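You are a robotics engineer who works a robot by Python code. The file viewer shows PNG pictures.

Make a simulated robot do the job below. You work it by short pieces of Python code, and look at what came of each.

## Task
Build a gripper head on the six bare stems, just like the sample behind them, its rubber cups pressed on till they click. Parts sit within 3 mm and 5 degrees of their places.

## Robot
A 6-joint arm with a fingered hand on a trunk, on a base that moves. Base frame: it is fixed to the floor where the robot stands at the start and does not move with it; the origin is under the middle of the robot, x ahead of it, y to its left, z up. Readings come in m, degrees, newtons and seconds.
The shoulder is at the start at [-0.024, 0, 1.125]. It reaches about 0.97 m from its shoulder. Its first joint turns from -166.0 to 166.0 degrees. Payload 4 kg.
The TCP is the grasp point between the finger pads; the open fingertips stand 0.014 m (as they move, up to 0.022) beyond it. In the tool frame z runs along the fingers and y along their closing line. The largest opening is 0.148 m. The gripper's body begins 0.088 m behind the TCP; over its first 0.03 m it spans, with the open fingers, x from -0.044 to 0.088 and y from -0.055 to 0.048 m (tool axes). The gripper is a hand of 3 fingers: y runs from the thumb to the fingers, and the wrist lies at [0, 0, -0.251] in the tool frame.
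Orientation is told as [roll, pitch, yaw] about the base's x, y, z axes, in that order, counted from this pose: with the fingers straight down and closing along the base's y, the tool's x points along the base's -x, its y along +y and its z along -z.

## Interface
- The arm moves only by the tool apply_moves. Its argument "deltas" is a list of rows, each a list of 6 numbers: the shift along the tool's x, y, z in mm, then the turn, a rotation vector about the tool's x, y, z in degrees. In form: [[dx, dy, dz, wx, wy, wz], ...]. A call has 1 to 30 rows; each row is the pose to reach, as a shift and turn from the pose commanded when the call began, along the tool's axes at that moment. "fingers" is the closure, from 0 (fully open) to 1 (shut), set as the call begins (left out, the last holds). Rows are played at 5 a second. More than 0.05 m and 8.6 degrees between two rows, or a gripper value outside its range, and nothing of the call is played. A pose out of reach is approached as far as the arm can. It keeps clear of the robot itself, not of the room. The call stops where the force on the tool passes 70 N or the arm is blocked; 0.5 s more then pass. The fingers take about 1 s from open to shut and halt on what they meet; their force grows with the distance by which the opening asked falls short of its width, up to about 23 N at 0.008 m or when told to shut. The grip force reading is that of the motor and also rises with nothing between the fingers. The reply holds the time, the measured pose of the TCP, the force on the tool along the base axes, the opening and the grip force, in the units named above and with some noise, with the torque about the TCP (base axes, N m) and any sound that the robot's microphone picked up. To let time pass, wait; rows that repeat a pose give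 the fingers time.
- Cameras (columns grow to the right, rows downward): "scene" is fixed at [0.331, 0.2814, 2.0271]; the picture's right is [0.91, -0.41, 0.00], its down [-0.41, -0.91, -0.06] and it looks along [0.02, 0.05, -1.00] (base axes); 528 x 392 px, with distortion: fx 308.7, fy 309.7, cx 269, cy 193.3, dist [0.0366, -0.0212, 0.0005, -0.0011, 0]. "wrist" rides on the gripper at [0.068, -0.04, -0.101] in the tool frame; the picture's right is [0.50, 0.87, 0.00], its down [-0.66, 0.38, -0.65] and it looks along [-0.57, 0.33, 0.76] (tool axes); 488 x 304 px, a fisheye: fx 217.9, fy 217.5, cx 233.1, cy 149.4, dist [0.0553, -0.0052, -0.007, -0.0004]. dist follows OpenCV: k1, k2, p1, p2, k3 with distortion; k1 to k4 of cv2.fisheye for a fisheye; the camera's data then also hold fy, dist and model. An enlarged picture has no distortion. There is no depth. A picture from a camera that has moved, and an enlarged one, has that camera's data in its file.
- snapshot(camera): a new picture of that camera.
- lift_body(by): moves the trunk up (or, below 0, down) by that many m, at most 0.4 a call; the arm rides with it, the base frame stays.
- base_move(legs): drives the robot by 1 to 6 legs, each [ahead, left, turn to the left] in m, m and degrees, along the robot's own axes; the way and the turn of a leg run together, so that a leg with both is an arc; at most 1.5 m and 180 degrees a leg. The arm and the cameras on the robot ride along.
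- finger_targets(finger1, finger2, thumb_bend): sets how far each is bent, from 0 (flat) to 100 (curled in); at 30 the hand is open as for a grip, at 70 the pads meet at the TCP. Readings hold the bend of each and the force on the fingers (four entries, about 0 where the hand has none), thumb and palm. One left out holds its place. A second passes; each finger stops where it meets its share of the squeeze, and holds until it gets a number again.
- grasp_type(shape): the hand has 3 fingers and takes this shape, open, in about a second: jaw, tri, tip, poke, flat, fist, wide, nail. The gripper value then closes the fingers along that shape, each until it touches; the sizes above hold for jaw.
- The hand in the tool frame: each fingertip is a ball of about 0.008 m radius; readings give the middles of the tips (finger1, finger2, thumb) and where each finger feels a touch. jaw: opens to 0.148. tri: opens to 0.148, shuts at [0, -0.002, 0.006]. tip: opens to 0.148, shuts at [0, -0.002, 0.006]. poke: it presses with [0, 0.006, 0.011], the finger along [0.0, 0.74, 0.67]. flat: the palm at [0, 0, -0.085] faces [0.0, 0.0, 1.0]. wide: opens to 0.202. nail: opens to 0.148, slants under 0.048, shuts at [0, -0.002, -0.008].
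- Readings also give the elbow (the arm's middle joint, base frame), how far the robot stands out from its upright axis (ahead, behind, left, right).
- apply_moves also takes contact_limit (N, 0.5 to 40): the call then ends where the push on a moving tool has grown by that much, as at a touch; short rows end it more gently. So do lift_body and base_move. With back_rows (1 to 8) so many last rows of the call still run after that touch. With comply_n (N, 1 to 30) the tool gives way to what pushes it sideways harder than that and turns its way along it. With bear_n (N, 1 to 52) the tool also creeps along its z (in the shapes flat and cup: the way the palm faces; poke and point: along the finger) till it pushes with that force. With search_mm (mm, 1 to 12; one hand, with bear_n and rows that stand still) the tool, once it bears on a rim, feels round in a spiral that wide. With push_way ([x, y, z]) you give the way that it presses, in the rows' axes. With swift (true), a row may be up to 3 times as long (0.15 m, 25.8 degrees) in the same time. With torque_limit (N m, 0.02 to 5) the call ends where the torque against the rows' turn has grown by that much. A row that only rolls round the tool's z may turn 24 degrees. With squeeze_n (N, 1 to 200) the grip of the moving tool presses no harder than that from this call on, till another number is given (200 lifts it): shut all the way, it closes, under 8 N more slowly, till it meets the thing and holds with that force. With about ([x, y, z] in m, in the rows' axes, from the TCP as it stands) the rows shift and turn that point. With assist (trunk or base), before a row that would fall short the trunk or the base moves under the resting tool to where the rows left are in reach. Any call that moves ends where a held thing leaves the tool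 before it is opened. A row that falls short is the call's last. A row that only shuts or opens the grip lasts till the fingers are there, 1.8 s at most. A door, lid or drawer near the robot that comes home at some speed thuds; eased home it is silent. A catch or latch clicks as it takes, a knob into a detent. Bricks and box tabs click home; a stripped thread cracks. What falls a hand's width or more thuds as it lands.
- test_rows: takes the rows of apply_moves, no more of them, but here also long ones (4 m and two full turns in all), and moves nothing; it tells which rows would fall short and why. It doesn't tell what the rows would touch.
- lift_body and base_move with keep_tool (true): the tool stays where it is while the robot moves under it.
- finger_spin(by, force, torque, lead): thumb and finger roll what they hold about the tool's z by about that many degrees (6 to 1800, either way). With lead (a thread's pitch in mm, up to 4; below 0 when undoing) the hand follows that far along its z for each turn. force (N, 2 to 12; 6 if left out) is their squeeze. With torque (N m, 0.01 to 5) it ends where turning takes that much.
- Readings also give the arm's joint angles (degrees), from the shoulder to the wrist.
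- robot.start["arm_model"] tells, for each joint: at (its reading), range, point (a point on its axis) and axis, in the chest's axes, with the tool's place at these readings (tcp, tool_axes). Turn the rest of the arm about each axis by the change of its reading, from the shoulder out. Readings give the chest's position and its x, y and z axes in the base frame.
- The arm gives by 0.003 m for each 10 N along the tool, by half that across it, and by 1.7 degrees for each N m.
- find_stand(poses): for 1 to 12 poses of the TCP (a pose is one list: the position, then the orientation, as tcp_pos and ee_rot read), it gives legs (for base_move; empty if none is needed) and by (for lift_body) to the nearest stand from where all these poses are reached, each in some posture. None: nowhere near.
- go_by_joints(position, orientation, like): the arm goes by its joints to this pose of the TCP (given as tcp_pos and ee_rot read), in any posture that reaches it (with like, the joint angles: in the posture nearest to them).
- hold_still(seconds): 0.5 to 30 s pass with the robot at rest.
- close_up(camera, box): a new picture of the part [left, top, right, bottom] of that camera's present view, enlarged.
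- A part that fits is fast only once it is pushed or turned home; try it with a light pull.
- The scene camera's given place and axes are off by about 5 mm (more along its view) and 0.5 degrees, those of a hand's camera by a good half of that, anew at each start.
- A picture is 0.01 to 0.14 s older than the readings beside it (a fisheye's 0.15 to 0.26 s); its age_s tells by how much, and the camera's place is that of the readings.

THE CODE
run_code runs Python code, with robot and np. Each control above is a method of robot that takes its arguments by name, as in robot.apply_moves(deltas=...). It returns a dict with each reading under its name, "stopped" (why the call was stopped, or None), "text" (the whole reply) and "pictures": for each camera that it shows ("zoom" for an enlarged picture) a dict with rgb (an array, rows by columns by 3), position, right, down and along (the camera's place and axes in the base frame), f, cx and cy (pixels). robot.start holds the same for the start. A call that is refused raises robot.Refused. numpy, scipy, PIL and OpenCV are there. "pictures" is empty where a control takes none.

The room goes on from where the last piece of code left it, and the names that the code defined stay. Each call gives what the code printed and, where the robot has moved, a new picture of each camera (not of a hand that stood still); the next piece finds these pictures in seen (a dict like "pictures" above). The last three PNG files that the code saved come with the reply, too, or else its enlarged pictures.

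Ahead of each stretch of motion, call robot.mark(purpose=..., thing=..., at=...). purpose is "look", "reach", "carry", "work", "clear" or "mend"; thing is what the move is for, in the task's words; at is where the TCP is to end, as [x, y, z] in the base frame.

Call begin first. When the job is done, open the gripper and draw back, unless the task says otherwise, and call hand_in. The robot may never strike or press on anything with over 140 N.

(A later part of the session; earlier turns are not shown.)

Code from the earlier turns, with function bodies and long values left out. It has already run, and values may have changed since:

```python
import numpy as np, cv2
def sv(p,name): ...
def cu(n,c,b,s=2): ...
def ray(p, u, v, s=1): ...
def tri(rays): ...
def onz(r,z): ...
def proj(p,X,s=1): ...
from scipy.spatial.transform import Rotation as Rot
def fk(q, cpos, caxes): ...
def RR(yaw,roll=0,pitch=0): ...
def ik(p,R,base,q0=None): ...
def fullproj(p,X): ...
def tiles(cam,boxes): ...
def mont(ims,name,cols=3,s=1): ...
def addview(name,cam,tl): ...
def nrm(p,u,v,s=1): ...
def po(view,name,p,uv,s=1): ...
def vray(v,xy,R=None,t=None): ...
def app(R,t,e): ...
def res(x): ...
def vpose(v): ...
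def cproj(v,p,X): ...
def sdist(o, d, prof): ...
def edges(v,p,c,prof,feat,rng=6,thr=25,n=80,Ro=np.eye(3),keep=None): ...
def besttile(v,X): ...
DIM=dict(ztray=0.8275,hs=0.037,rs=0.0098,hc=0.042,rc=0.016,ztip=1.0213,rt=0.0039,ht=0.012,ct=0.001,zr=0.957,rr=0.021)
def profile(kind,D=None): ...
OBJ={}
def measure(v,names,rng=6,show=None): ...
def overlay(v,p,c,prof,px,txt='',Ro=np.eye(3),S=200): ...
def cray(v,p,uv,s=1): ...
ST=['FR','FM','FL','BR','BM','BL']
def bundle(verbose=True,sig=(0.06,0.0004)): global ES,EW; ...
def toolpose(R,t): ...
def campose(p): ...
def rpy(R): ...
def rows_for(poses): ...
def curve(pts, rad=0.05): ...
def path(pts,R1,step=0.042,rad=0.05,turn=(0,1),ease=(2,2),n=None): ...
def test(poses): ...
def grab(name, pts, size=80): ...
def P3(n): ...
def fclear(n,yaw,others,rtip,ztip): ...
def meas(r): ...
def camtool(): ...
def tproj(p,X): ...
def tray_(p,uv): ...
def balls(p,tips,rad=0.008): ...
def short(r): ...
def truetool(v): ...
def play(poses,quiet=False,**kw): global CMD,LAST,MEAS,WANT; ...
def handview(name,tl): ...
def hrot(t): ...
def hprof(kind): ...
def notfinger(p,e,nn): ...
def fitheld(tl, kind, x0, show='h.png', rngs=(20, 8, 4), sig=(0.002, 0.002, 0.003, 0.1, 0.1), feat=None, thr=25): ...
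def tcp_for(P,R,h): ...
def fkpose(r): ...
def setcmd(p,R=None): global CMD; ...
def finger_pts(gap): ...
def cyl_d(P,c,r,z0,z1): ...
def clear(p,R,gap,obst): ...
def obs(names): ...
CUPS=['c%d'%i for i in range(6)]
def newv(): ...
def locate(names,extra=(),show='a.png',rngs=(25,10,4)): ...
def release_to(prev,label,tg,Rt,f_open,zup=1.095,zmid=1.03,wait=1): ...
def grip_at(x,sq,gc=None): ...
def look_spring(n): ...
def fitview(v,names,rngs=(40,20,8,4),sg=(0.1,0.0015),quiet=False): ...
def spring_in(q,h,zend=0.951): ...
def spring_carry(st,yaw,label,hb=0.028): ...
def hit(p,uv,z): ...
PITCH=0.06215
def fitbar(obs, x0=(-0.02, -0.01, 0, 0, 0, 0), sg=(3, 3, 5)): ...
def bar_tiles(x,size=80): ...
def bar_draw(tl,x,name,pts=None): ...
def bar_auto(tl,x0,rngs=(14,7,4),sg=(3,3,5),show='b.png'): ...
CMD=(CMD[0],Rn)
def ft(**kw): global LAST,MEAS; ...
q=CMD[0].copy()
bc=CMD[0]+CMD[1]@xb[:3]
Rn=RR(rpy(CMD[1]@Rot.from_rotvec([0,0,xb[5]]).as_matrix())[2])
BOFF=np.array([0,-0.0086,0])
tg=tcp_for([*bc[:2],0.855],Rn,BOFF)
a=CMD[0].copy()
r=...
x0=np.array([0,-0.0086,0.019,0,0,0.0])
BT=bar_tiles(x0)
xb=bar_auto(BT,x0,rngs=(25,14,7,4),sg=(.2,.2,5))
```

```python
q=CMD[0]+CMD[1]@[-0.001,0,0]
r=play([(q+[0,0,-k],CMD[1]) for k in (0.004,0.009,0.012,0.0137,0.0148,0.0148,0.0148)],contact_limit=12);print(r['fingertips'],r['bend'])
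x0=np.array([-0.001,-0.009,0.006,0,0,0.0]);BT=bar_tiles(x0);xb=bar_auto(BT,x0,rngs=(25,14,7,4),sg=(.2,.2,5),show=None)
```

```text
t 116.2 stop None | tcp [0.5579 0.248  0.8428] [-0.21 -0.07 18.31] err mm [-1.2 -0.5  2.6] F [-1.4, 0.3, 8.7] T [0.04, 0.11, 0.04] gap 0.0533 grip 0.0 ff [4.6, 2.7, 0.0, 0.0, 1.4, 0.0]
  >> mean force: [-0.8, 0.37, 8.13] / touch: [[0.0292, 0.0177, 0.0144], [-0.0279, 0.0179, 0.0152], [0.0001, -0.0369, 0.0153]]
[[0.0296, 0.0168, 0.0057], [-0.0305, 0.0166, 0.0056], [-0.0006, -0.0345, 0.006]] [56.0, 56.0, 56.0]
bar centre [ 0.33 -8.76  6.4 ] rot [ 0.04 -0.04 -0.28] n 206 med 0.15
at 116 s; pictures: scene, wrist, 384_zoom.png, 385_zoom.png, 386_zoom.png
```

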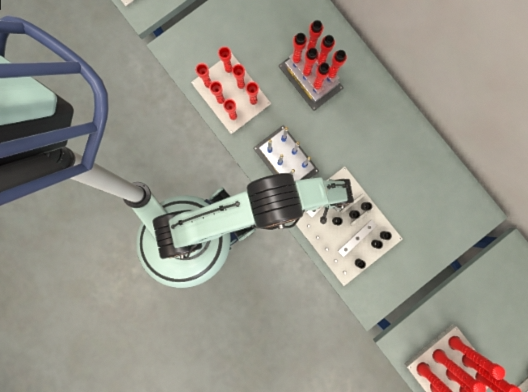

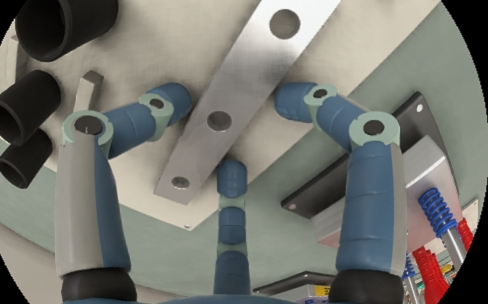

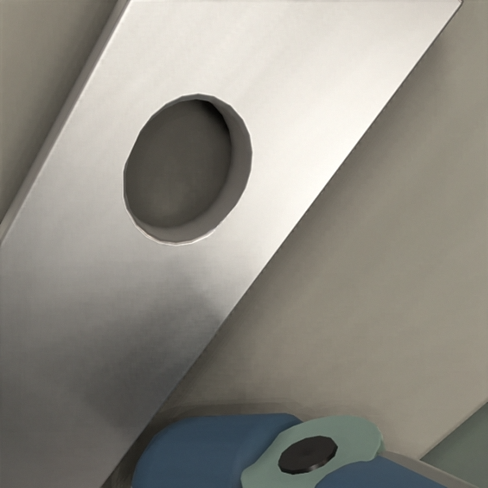

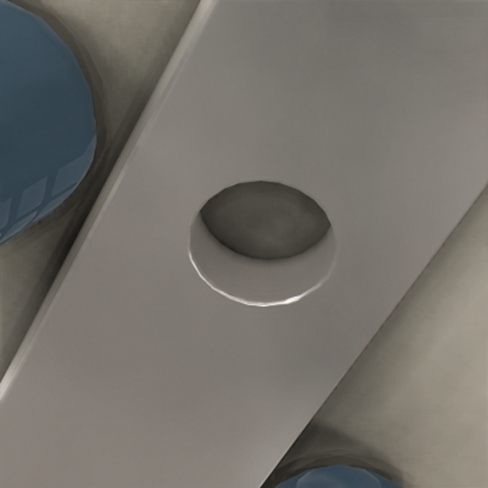

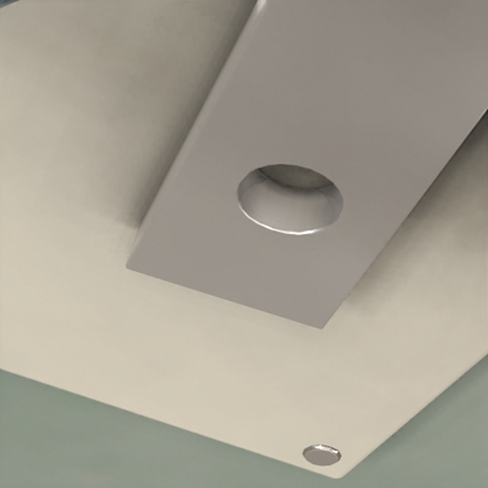

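```python
Rn=CMD[1].copy()
r=play([CMD]*3,fingers=0.8,squeeze_n=7.9,bear_n=4);print(r['fingertips'],r['bend']);CMD=(CMD[0],Rn)
x0=np.array([0,-0.008,0.0065,0,0,0.0]);BT=bar_tiles(x0);xb=bar_auto(BT,x0,rngs=(25,14,7,4),sg=(1,1,5))
```

```text
t 117.3 stop None | tcp [0.5582 0.2484 0.8432] [-0.12 -0.11 18.24] err mm [-1.  -0.1  3. ] F [0.2, -0.1, 2.7] T [0.04, 0.01, -0.02] gap 0.0392 grip 7.9 ff [3.5, 3.6, 0.1, 0.0, 6.6, 0.1]
  >> mean force: [-0.08, 0.02, 3.76] / touch: [[0.0183, 0.0064, 0.0081], [-0.0155, 0.0077, 0.0066], [0.0009, -0.0225, 0.0068]]
[[0.018, 0.0124, 0.0022], [-0.0163, 0.013, 0.0033], [0.0, -0.0281, 0.0065]] [64.0, 64.0, 59.0]
bar centre [ 0.63 -7.3   6.24] rot [ 0.46 -0.05 -0.18] n 200 med 0.18
at 117 s; pictures: scene, wrist, b.png
```

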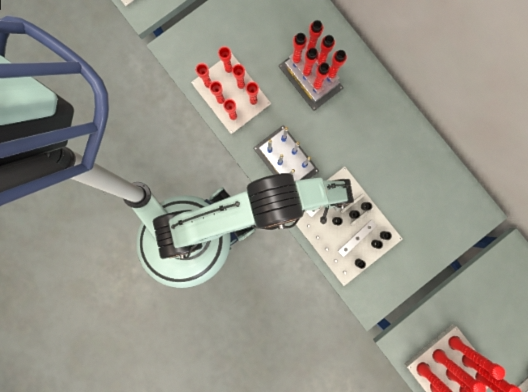

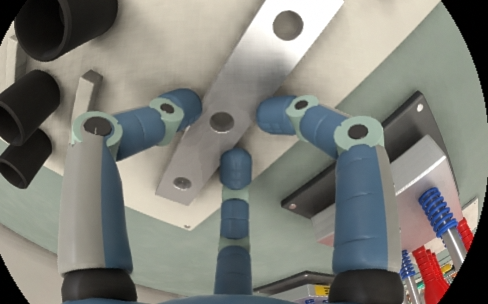

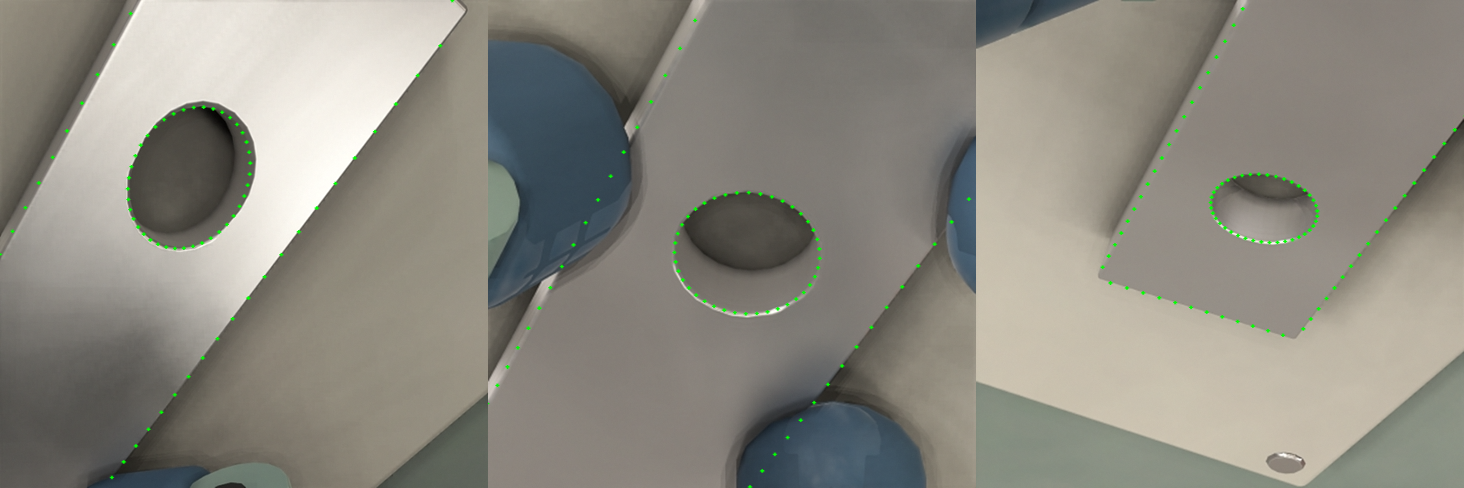

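```python
r=ft(finger1=57,finger2=57)
x0=np.array([0,-0.007,0.0065,0,0,0.0]);BT=bar_tiles(x0);xb=bar_auto(BT,x0,rngs=(25,14,7,4),sg=(1,1,5))
```

```text
t 118.6 stop None | tcp [0.5582 0.2481 0.8427] [-0.22 -0.09 18.29] err mm [-1.  -0.4  2.5] F [0.0, -0.2, 1.5] T [-0.04, -0.04, 0.0] gap 0.039 grip 0.6 ff [0.0, 0.1, 0.0, 0.1, 1.7, 0.0]
  >> mean force: [0.17, -0.37, 1.55] / touch: [-, -, [0.0005, -0.0278, 0.0135]]
  tips [[0.0275, 0.018, 0.0038], [-0.0244, 0.0177, 0.0027], [-0.0003, -0.0296, 0.0064]] [58.0, 59.0, 59.0]
bar centre [ 0.59 -6.27  6.34] rot [0.42 0.02 0.02] n 208 med 0.16
at 119 s; pictures: scene, wrist, b.png
```

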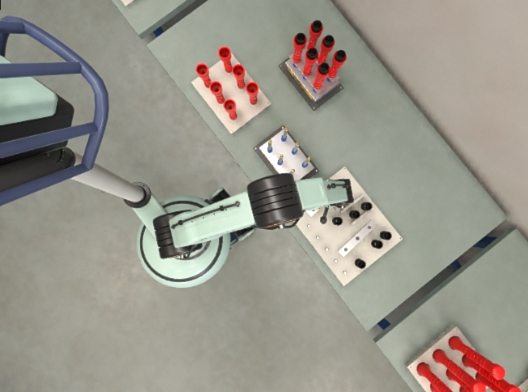

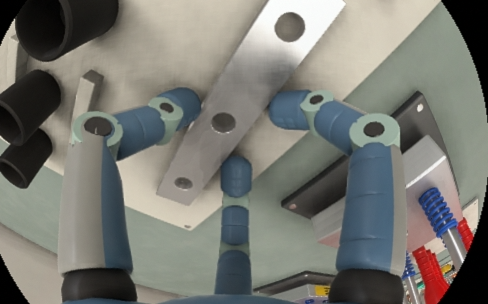

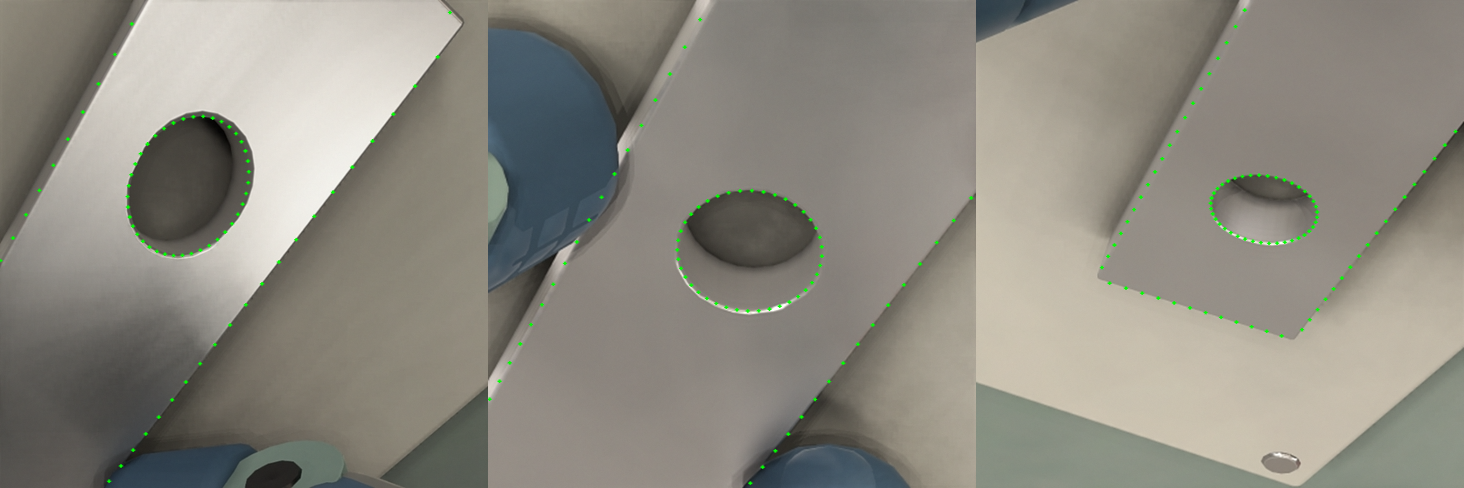

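```python
piv=np.array([0,-0.0296,0.0064]);P=CMD[0]+CMD[1]@piv;poses=[]
for s in (0.35,0.75,1,1,1):
    Rk=CMD[1]@Rot.from_rotvec([np.radians(5.2*s),0,0]).as_matrix();poses.append((P+[0,0,0.0012*min(1,2*s)]-Rk@piv,Rk))
r=play(poses,contact_limit=8,squeeze_n=9);print(r['fingertips'],r['bend'])
x0=np.array([0,-0.0063,0.0055,-0.09,0,0.0]);BT=bar_tiles(x0);xb=bar_auto(BT,x0,rngs=(25,14,7,4),sg=(20,1,5))
```

```text
t 120.1 stop None | tcp [0.5578 0.2492 0.8426] [-4.97 -0.23 18.45] err mm [-0.2  0.4  0.9] F [0.0, -0.3, 4.1] T [0.08, 0.01, 0.04] gap 0.0414 grip 2.2 ff [1.8, 1.9, 0.1, 0.1, 0.1, 0.0]
  >> mean force: [0.33, -0.4, 2.9] / touch: [[0.0248, 0.0242, 0.0117], [-0.0249, 0.0236, 0.0116], -]
[[0.0285, 0.0198, 0.0032], [-0.0294, 0.02, 0.0029], [0.0003, -0.0288, 0.0063]] [56.0, 56.0, 59.0]
bar centre [ 0.79 -5.88  5.05] rot [-4.48  0.33 -0.16] n 223 med 0.28
at 120 s; pictures: scene, wrist, b.png
```

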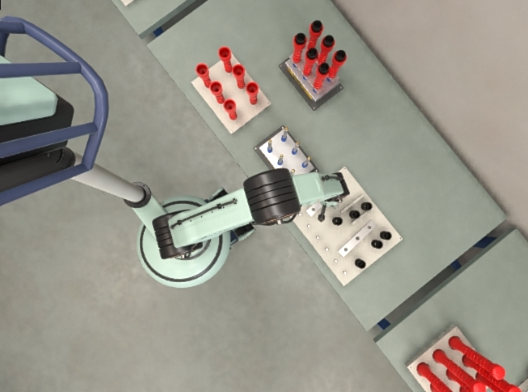

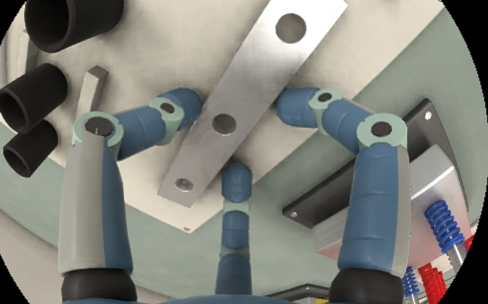

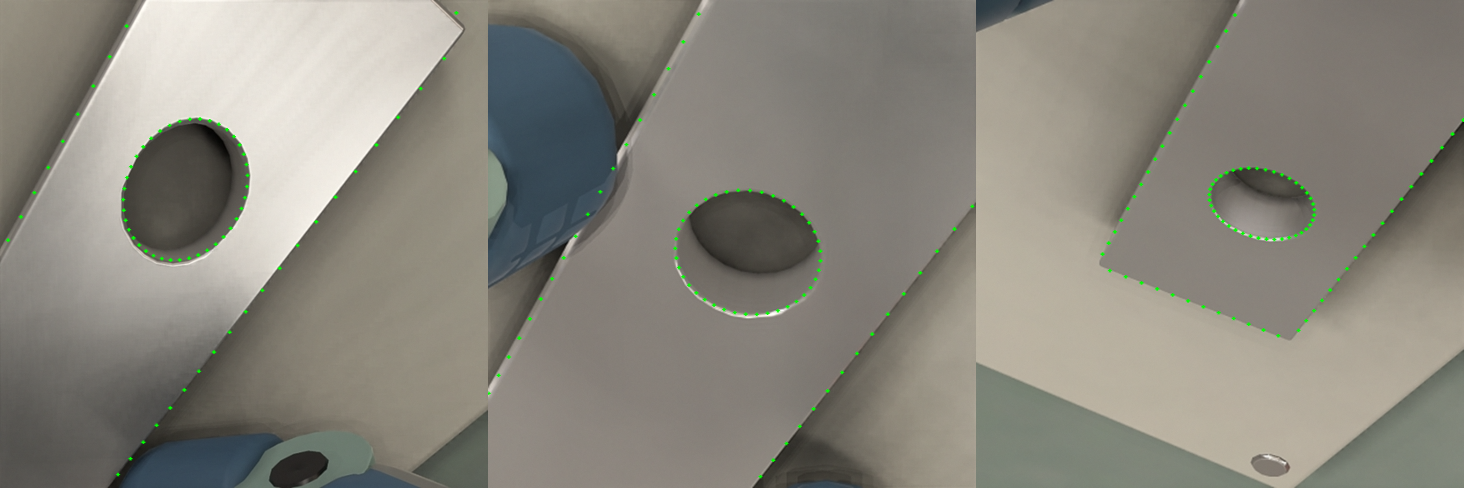

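```python
r=ft(thumb_bend=67)
x0=np.array([0,-0.003,0.005,-0.085,0,0.0]);BT=bar_tiles(x0);xb=bar_auto(BT,x0,rngs=(25,14,7,4),sg=(20,2,5))
```

```text
t 121.4 stop None | tcp [0.5584 0.2492 0.8431] [-5.18 -0.21 18.43] err mm [0.3 0.4 1.3] F [0.7, -0.5, 4.7] T [0.02, -0.03, 0.0] gap 0.0353 grip 6.5 ff [3.0, 3.4, 0.0, 0.0, 7.7, 0.0]
  >> mean force: [-0.13, -0.82, 4.88] / touch: [[0.0294, 0.0159, 0.0047], [-0.0289, 0.0161, 0.0048], [0.0004, -0.0149, 0.0082]]
  tips [[0.0288, 0.0207, 0.0035], [-0.0289, 0.0218, 0.0034], [-0.0003, -0.0206, 0.0074]] [56.0, 55.0, 65.0]
bar centre [ 0.4  -0.22  6.19] rot [-4.55  0.14 -0.8 ] n 201 med 0.19
at 121 s; pictures: scene, wrist, b.png
```

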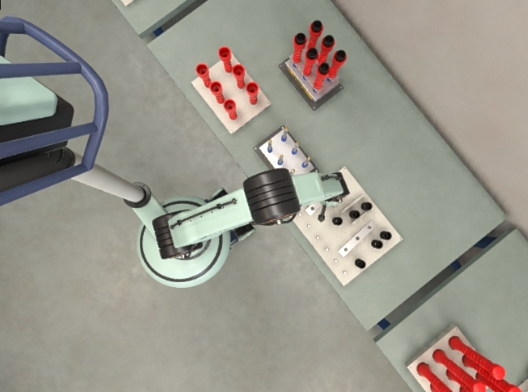

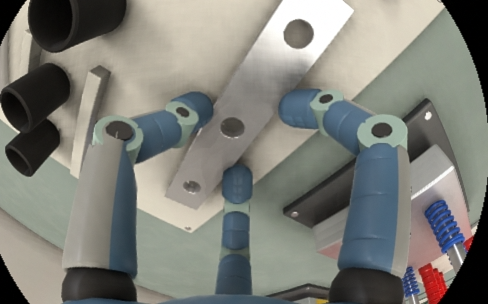

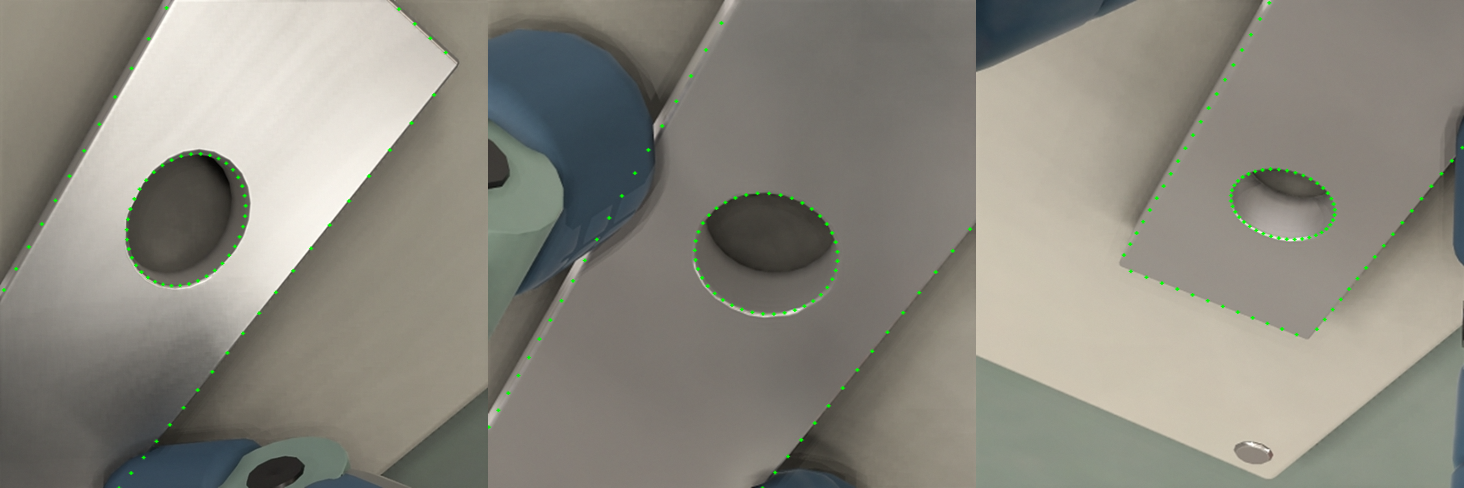

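```python
q=CMD[0].copy()
robot.mark(purpose='carry',thing='first bar onto the back row of stems',at=[0.522,0.453,0.95])
r=play([(q+[0,0,k],CMD[1]) for k in (0.002,0.005,0.010,0.014,0.014,0.014)]);print(r['fingertips'],r['bend'])
BT=bar_tiles(xb);xb2=bar_auto(BT,xb,rngs=(25,14,7,4),sg=(20,5,5))
```

```text
t 122.7 stop None | tcp [0.5582 0.2484 0.8547] [-5.01 -0.17 18.39] err mm [ 0.1 -0.4 -1. ] F [0.8, -0.5, -1.9] T [0.0, 0.0, -0.05] gap 0.0335 grip 7.7 ff [4.2, 3.7, 0.0, 0.0, 7.6, 0.1]
  >> mean force: [0.35, -0.24, -1.17] / touch: [[0.0294, 0.0151, 0.0119], [-0.0302, 0.0158, 0.0125], [0.0003, -0.0136, 0.008]]
[[0.0273, 0.0198, 0.0034], [-0.029, 0.0209, 0.004], [-0.0004, -0.0197, 0.0073]] [56.0, 56.0, 66.0]
bar centre [0.22 1.54 8.39] rot [ 5.24  0.75 -0.56] n 208 med 0.23
at 123 s; pictures: scene, wrist, b.png
```

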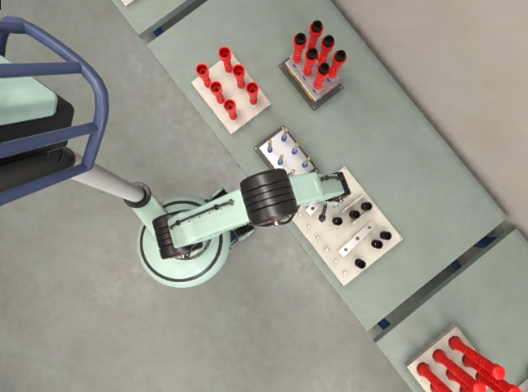

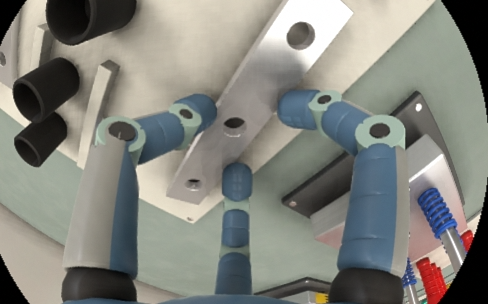

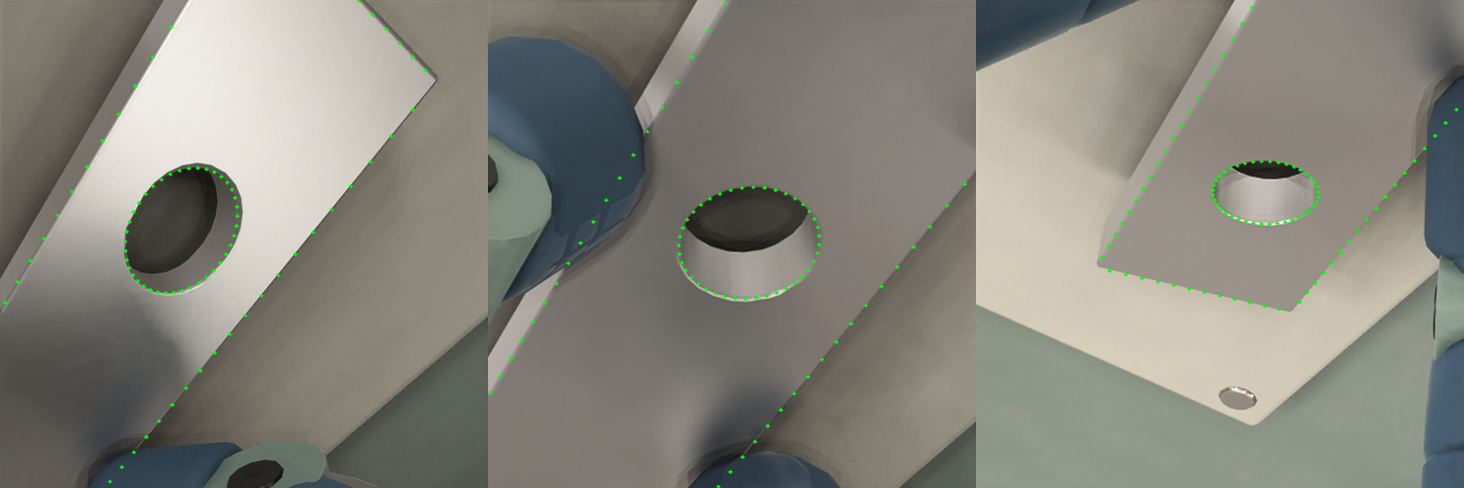

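```python
xb=xb2.copy()
Rbar=Rot.from_rotvec(xb[3:]).as_matrix();yawb=rpy(CMD[1]@Rbar)[2];print(rpy(CMD[1]@Rbar))
bc=CMD[0]+CMD[1]@xb[:3]
Rl=RR(yawb)@Rbar.T;w=Rot.from_matrix(CMD[1].T@Rl).as_rotvec();poses=[]
for s in (0.1,0.3,0.55,0.8,0.95,1,1,1):
    Rk=CMD[1]@Rot.from_rotvec(w*s).as_matrix();poses.append((bc+[0,0,0.010*s]-Rk@xb[:3],Rk))
r=play(poses);print(r['fingertips'],r['bend'])
BT=bar_tiles(xb);xb2=bar_auto(BT,xb,rngs=(14,7,4),sg=(20,5,5))
```

```text
[-10.4364   0.8178  18.9876]
t 124.4 stop None | tcp [0.5585 0.2462 0.8646] [ 5.11 -0.57 18.46] err mm [ 0.  -1.1 -0.8] F [-0.5, 0.9, -0.6] T [0.0, 0.01, 0.02] gap 0.0335 grip 7.3 ff [4.2, 3.7, 0.1, 0.1, 7.7, 0.0]
  >> mean force: [0.0, -0.1, -1.09] / touch: [[0.0283, 0.0157, 0.0119], [-0.0299, 0.0152, 0.0122], [-0.0003, -0.0134, 0.008]]
[[0.0273, 0.0198, 0.0034], [-0.029, 0.0209, 0.004], [-0.0004, -0.0197, 0.0073]] [56.0, 56.0, 66.0]
bar centre [0.25 1.48 8.35] rot [ 5.42  0.89 -0.59] n 208 med 0.21
at 124 s; pictures: scene, wrist, b.png
```

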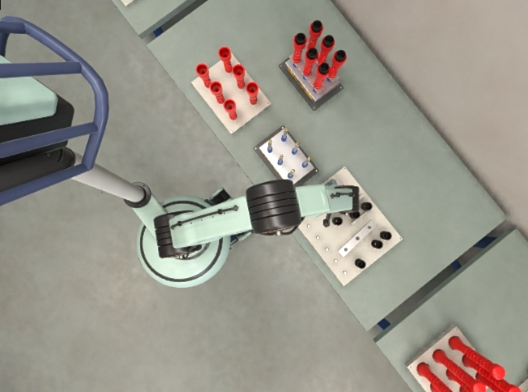

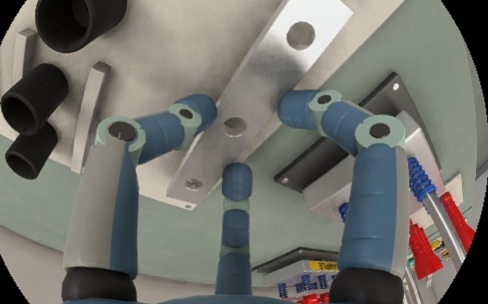

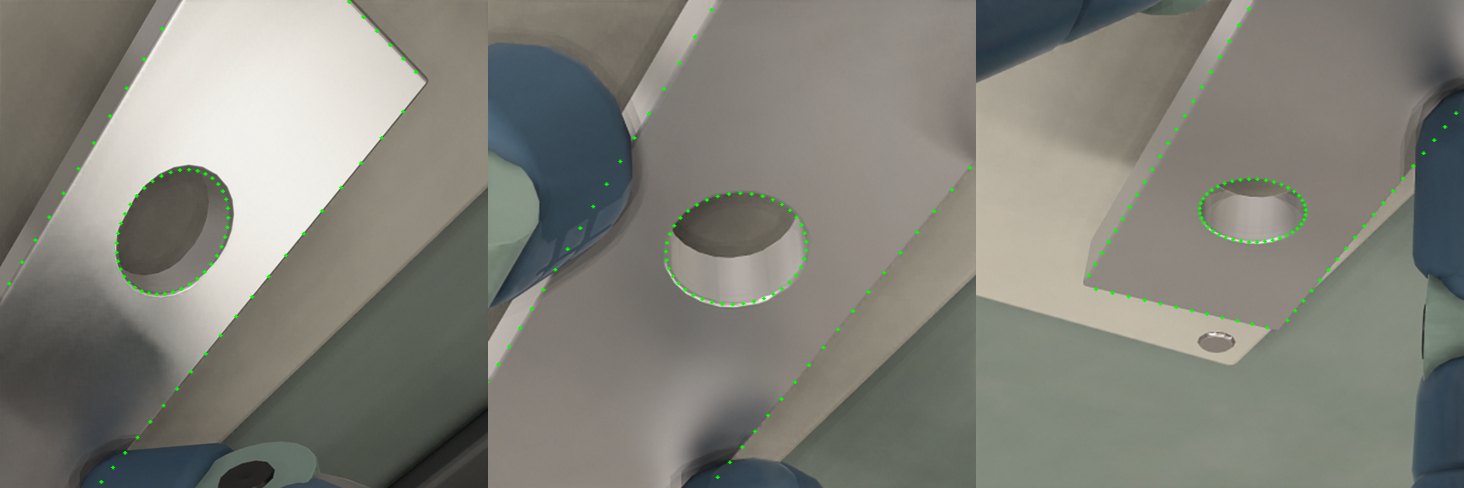

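```python
xb=xb2.copy();Rbar=Rot.from_rotvec(xb[3:]).as_matrix()
def rowpose(row,z):
    a,m,c=[OBJ[row+k][1] for k in 'RML'];yaw=np.degrees(np.arctan2(*(c-a)[::-1]))-180
    return np.r_[(a+m+c)/3,z],RR(yaw)
Pc,Rw=rowpose('F',DIM['ztip']+0.008+0.014);Rt=Rw@Rbar.T;tg=Pc-Rt@xb[:3];print(tg,rpy(Rt))
robot.mark(purpose='carry',thing='first bar onto the front row of stems',at=[float(tg[0]),float(tg[1]),0.95])
a=CMD[0]
pp=path([[*a[:2],1.075],[*tg[:2],1.08],tg],Rt,rad=0.09,step=0.028,turn=(0.13,0.85),ease=(3,3));print(len(pp));test(pp)
def barclear(pp,xb):
    Rb=Rot.from_rotvec(xb[3:]).as_matrix();G=np.array([[x,y,0.008] for x in np.linspace(-.088,.088,23) for y in (-.015,0,.015)])@Rb.T+xb[:3]
    ob=[(OBJ[n][1],0.005,0.85,DIM['ztip']) for n in ST]+obs(CUPS)
    return [round(min(cyl_d(G@R.T+p,*o).min() for o in ob)*1000) for p,R in pp]
print(barclear(pp,xb))
```

```text
[0.4537 0.4368 1.0504] [  5.4299  -0.8559 -77.6194]
19
every row is in reach
fingertips at the last pose, as now bent (base frame): [[0.468, 0.468, 1.048], [0.482, 0.413, 1.048], [0.437, 0.432, 1.04]]
[67, 67, 71, 84, 102, 104, 91, 74, 55, 39, 38, 41, 41, 42, 41, 38, 31, 20, 14]
at 124 s; pictures: scene, wrist
```

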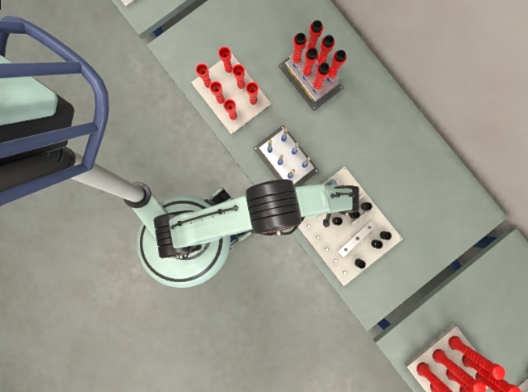

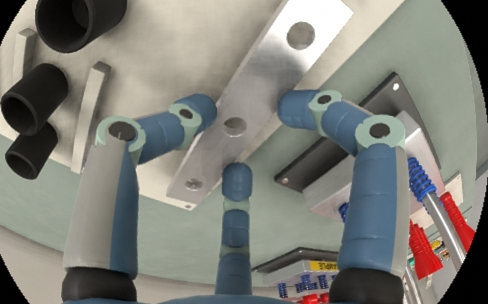

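```python
r=play(pp);print(r['fingertips'],r['bend'])
v,T,p,R=locate(ST,show='a.png')
BT=bar_tiles(xb);xb2=bar_auto(BT,xb,rngs=(14,7,4),sg=(20,5,5))
def bar_report(p,R,xb,row):
    Rb=Rot.from_rotvec(xb[3:]).as_matrix()
    for k,c in zip('LMR',(PITCH,0,-PITCH)):
        h=p+R@(xb[:3]+Rb@[c,0,0.004]);print(row+k,'stem-hole mm',((OBJ[row+k][1]-h[:2])*1000).round(1),'bottom over tip',round((h[2]-0.004-DIM['ztip'])*1000,1))
    print('bar rpy',rpy(R@Rb).round(2))
bar_report(p,R,xb2,'F')
```

```text
t 128.7 stop None | tcp [0.4543 0.4375 1.0497] [  5.41  -0.69 -77.58] err mm [ 0.7  0.7 -0.7] F [-0.5, 0.0, -0.9] T [0.02, -0.02, 0.0] gap 0.0335 grip 7.7 ff [4.1, 3.6, 0.0, 0.1, 7.6, 0.1]
  >> touch: [[0.0292, 0.016, 0.0117], [-0.0298, 0.0159, 0.0131], [0.0009, -0.0133, 0.0077]]
[[0.0273, 0.0198, 0.0034], [-0.029, 0.0209, 0.004], [-0.0004, -0.0197, 0.0073]] [56.0, 56.0, 66.0]
w25 [0.   0.01 0.01] base shift mm [ 0.9   1.64 -0.7 ] med 0.23
 true [0.4547 0.4397 1.0491] [  5.44  -0.67 -77.56] vs cmd [ 1.   2.9 -1.3] vs fk [-1.1  2.  -2. ] seen ['BR', 'BM', 'BL']
bar centre [0.33 1.58 8.47] rot [ 6.44  0.85 -0.57] n 213 med 0.14
FL stem-hole mm [-1.  -3.1] bottom over tip 12.8
FM stem-hole mm [-1.1 -3.1] bottom over tip 12.6
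FR stem-hole mm [-1.1 -3. ] bottom over tip 12.4
bar rpy [ -1.01   0.16 -76.95]
at 129 s; pictures: scene, wrist, a.png, b.png
```

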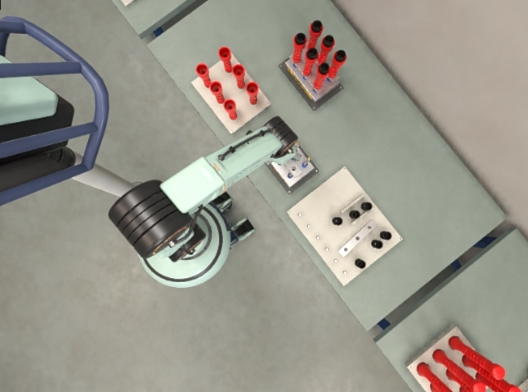

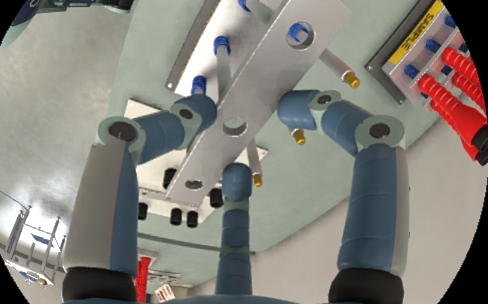

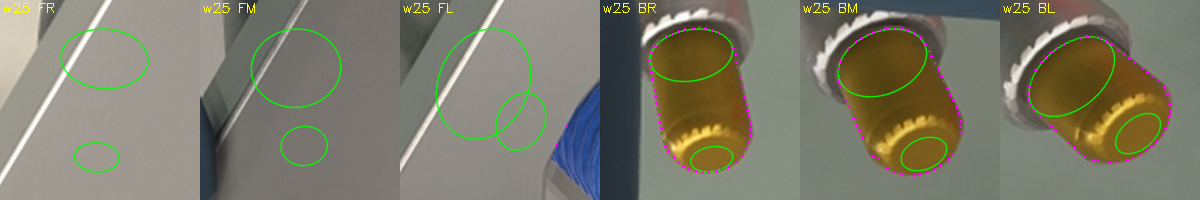

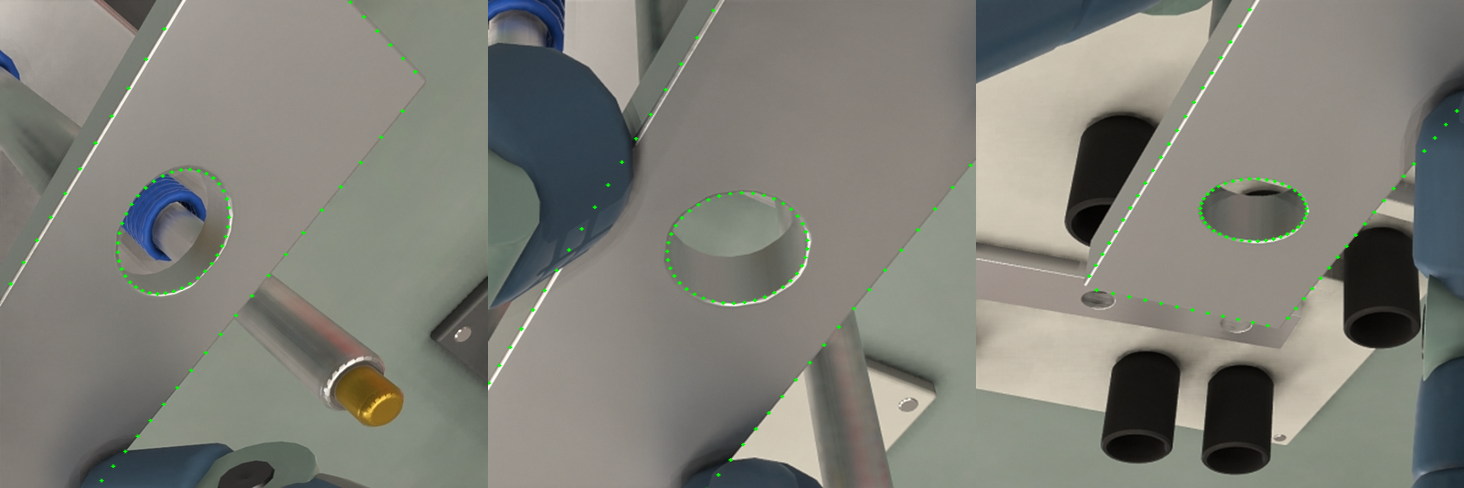

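```python
setcmd(p);q=p+[-0.0011,-0.0031,0]
r=play([(q+[0,0,-k],CMD[1]) for k in (0.002,0.006,0.011,0.017,0.021)],contact_limit=2);print(r['fingertips'],r['bend'])
v,T,p,R=locate(ST,show='a.png')
BT=bar_tiles(xb);xb2=bar_auto(BT,xb2,rngs=(10,6,4),sg=(20,5,5));bar_report(p,R,xb2,'F')
```

```text
t 130.0 stop None | tcp [0.455  0.4339 1.029 ] [  5.34  -0.65 -77.61] err mm [ 1.4 -2.7  0.9] F [-0.1, 0.1, -1.3] T [-0.03, -0.01, -0.01] gap 0.0335 grip 7.7 ff [3.9, 3.6, 0.0, 0.0, 7.7, 0.0]
  >> touch: [[0.0291, 0.0164, 0.0123], [-0.0302, 0.0161, 0.0142], [0.0, -0.0137, 0.0079]]
[[0.0273, 0.0198, 0.0034], [-0.029, 0.0209, 0.004], [-0.0004, -0.0197, 0.0073]] [56.0, 56.0, 66.0]
w26 [-0.12  0.07  0.02] base shift mm [-0.39  0.78  1.73] med 0.28
 true [0.4542 0.4362 1.0308] [  5.49  -0.66 -77.6 ] vs cmd [ 0.6 -0.5  2.7] vs fk [-0.9  2.2  1.4] seen ['FR', 'FM', 'FL', 'BR', 'BM', 'BL']
bar centre [0.37 1.58 8.48] rot [ 6.53  0.79 -0.55] n 215 med 0.16
FL stem-hole mm [-0.6  0.4] bottom over tip -5.6
FM stem-hole mm [-0.6  0.4] bottom over tip -5.7
FR stem-hole mm [-0.6  0.6] bottom over tip -5.8
bar rpy [ -1.05   0.1  -77.02]
at 130 s; pictures: scene, wrist, a.png, b.png
```

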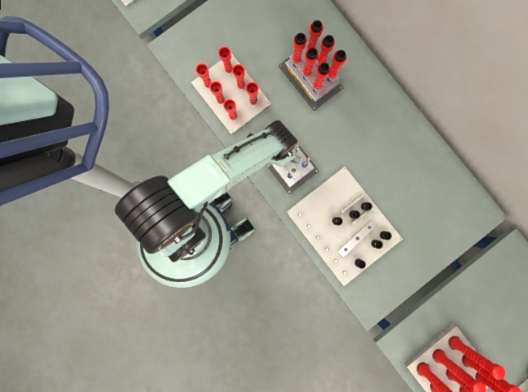

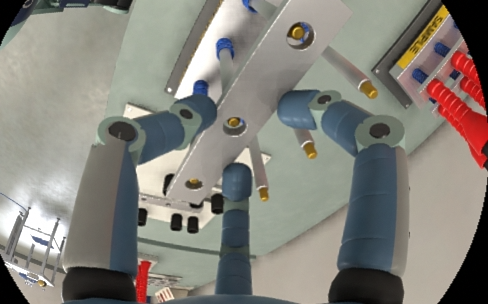

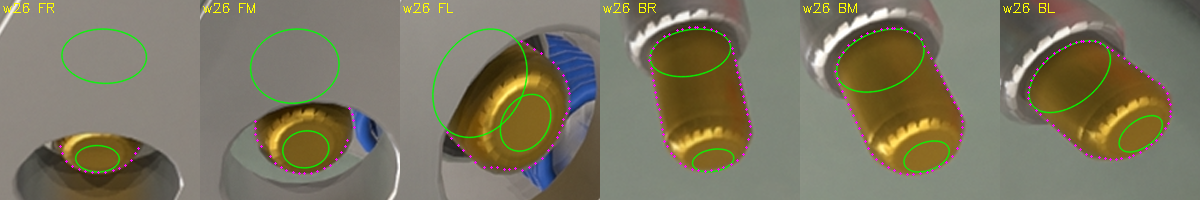

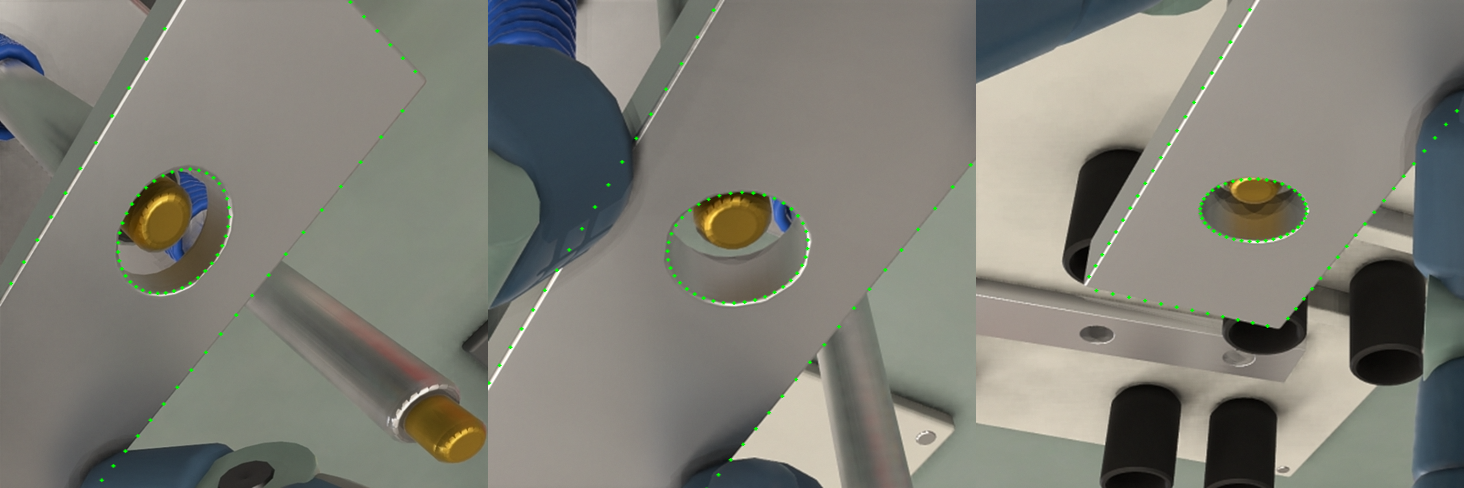

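```python
setcmd(p);q=p+[-0.0006,0.0004,0]
r=play([(q+[0,0,-k],CMD[1]) for k in (0.005,0.012,0.020)],contact_limit=2.5)
if not r['stopped']:
    r=play(path([[*q[:2],0.952]],CMD[1],step=0.014,ease=(1,2)));print(r['fingertips'],r['bend'])
BT=bar_tiles(xb2);xb3=bar_auto(BT,xb2,rngs=(10,6,4),sg=(20,5,5))
```

```text
t 131.2 stop None | tcp [0.4529 0.4338 1.0081] [  5.45  -0.66 -77.55] err mm [-0.8 -2.7 -2.7] F [2.2, 1.0, -0.6] T [0.01, -0.06, 0.01] gap 0.0335 grip 8.7 ff [4.7, 4.5, 0.0, 0.0, 7.4, 0.1]
  >> touch: [[0.0292, 0.0161, 0.0123], [-0.0297, 0.0171, 0.0127], [0.0002, -0.0132, 0.0076]]
t 132.9 stop None | tcp [0.4527 0.4347 0.9507] [  5.45  -0.66 -77.57] err mm [-0.9 -1.9 -1.3] F [2.2, 1.9, -0.8] T [0.03, -0.04, 0.0] gap 0.0335 grip 8.4 ff [4.7, 4.4, 0.0, 0.1, 7.1, 0.1]
  >> touch: [[0.0285, 0.0158, 0.0123], [-0.0298, 0.0172, 0.0131], [-0.0002, -0.0136, 0.0075]]
[[0.0281, 0.0215, 0.003], [-0.029, 0.0209, 0.004], [-0.0004, -0.0197, 0.0073]] [56.0, 55.0, 66.0]
bar centre [0.51 1.89 8.51] rot [ 6.96  0.95 -0.68] n 162 med 0.17
at 133 s; pictures: scene, wrist, b.png
```

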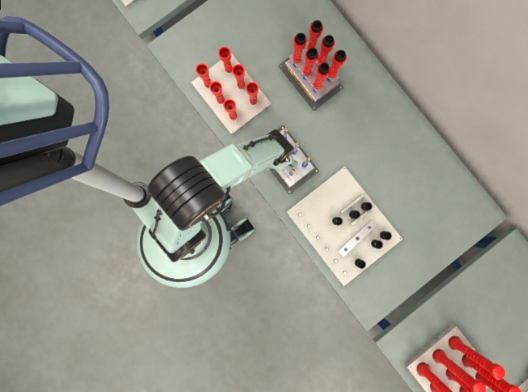

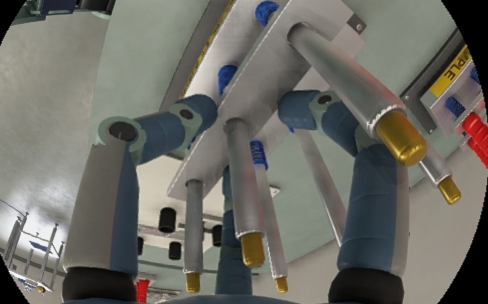

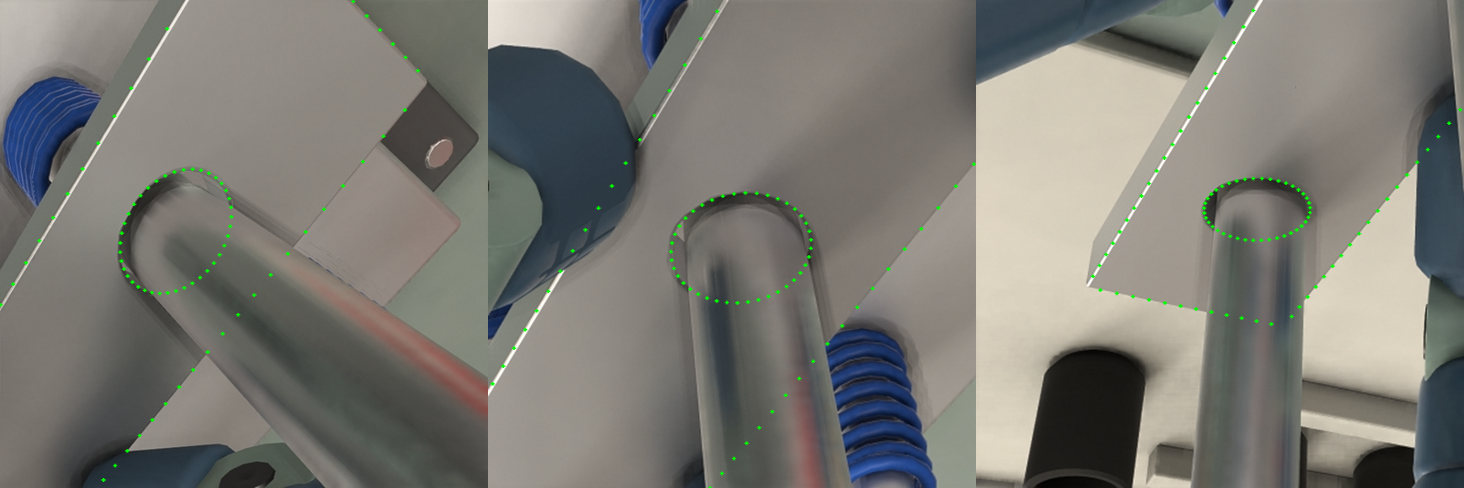

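```python
robot.mark(purpose='clear',thing='first bar',at=[float(CMD[0][0]),float(CMD[0][1]),1.07])
r=play([CMD],fingers=0.58,squeeze_n=12);print(r['fingertips'],r['bend'],r['shape'])
Pc,Rw=rowpose('B',1.03);Rw=Rw@Rot.from_rotvec([0,0,np.pi]).as_matrix();print(rpy(Rw))
for ah,le in [(0,0),(0.02,-0.06),(0.025,-0.08),(0.025,-0.10)]:
    h=np.radians(13.4);base=(0.1033+ah*np.cos(h)-le*np.sin(h),0.3384+ah*np.sin(h)+le*np.cos(h),13.4);print(np.round(base,3))
    for z in (1.07,0.95):
        for lean in (5,11):
            print('  bar',z,lean,*ik(np.r_[Pc[:2],z],Rw@Rot.from_rotvec([-np.radians(lean),0,0]).as_matrix(),base,q0=[0,10,0,110,0,50,-170]))
    for p_ in [(0.4337,0.8653,0.95),(0.4337,0.8653,1.0),(0.4518,0.787,1.10),(0.336,0.843,1.10)]: print('  ',p_,*ik(np.array(p_),RR(13),base))
```

```text
t 134.2 stop None | tcp [0.4522 0.435  0.9505] [  5.44  -0.7  -77.59] err mm [-1.4 -1.6 -1.5] F [0.2, -0.2, -0.6] T [0.01, 0.04, 0.01] gap 0.0627 grip 0.0 ff [0.0, 0.0, 0.1, 0.0, 0.1, 0.1]
  >> mean force: [0.45, 0.23, -0.25]
[[0.0339, 0.0204, 0.0066], [-0.0338, 0.0196, 0.0057], [0.0, -0.0392, 0.0066]] [53.0, 53.0, 53.0] jaw
[  0.       0.     102.9213]
[ 0.103  0.338 13.4  ]
  bar 1.07 5 [  -2.   13.  101.   -0.   64. -178.] 0.0
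  bar 1.07 11 [  -2.   16.   96.    0.   72. -178.] 0.0
  bar 0.95 5 [  -2.   23.  108.   -0.   47. -178.] 0.0
  bar 0.95 11 [  -2.   26.  102.    0.   55. -178.] 0.0
   (0.4337, 0.8653, 0.95) [-44.  46.  67.  -6.  62. -43.] 0.0
   (0.4337, 0.8653, 1.0) [-44.  43.  64.  -6.  68. -43.] 0.0
   (0.4518, 0.787, 1.1) [-39.  29.  72.  -5.  74. -49.] 0.0
   (0.336, 0.843, 1.1) [-53.  27.  76.  -6.  72. -35.] 0.0
[ 0.137  0.285 13.4  ]
  bar 1.07 5 [ -10.   11.  104.   -0.   63. -170.] 0.0
  bar 1.07 11 [  -9.   14.   99.    1.   70. -171.] 0.0
  bar 0.95 5 [  -9.   21.  111.   -1.   46. -170.] 0.0
  bar 0.95 11 [  -9.   24.  106.    1.   54. -171.] 0.0
   (0.4337, 0.8653, 0.95) [-49.  52.  56.  -6.  68. -39.] 0.0
   (0.4337, 0.8653, 1.0) [-49.  49.  52.  -6.  73. -39.] 0.0
   (0.4518, 0.787, 1.1) [-45.  34.  64.  -6.  77. -43.] 0.0
   (0.336, 0.843, 1.1) [-58.  34.  66.  -7.  76. -31.] 0.0
[ 0.146  0.266 13.4  ]
  bar 1.07 5 [ -12.   11.  104.   -1.   63. -167.] 0.0
  bar 1.07 11 [ -12.   14.   99.    1.   70. -168.] 0.0
  bar 0.95 5 [ -12.   21.  111.   -1.   45. -167.] 0.0
  bar 0.95 11 [ -11.   24.  106.    1.   53. -169.] 0.0
   (0.4337, 0.8653, 0.95) [-50.  55.  50.  -6.  70. -37.] 0.0
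   (0.4337, 0.8653, 1.0) [-51.  52.  47.  -6.  76. -38.] 0.0
   (0.4518, 0.787, 1.1) [-47.  36.  61.  -6.  78. -42.] 0.0
   (0.336, 0.843, 1.1) [-59.  37.  61.  -7.  78. -29.] 0.0
[ 0.151  0.247 13.4  ]
  bar 1.07 5 [ -15.   11.  103.   -1.   63. -164.] 0.0
  bar 1.07 11 [ -14.   15.   98.    1.   70. -166.] 0.0
  bar 0.95 5 [ -14.   21.  110.   -1.   46. -164.] 0.0
  bar 0.95 11 [ -14.   25.  105.    1.   54. -167.] 0.0
   (0.4337, 0.8653, 0.95) [-51.  59.  42.  -6.  74. -37.] 0.0
   (0.4337, 0.8653, 1.0) [-52.  57.  37.  -6.  81. -37.] 0.0
   (0.4518, 0.787, 1.1) [-48.  39.  55.  -6.  81. -41.] 0.0
   (0.336, 0.843, 1.1) [-60.  41.  54.  -7.  81. -29.] 0.0
at 134 s; pictures: scene, wrist
```

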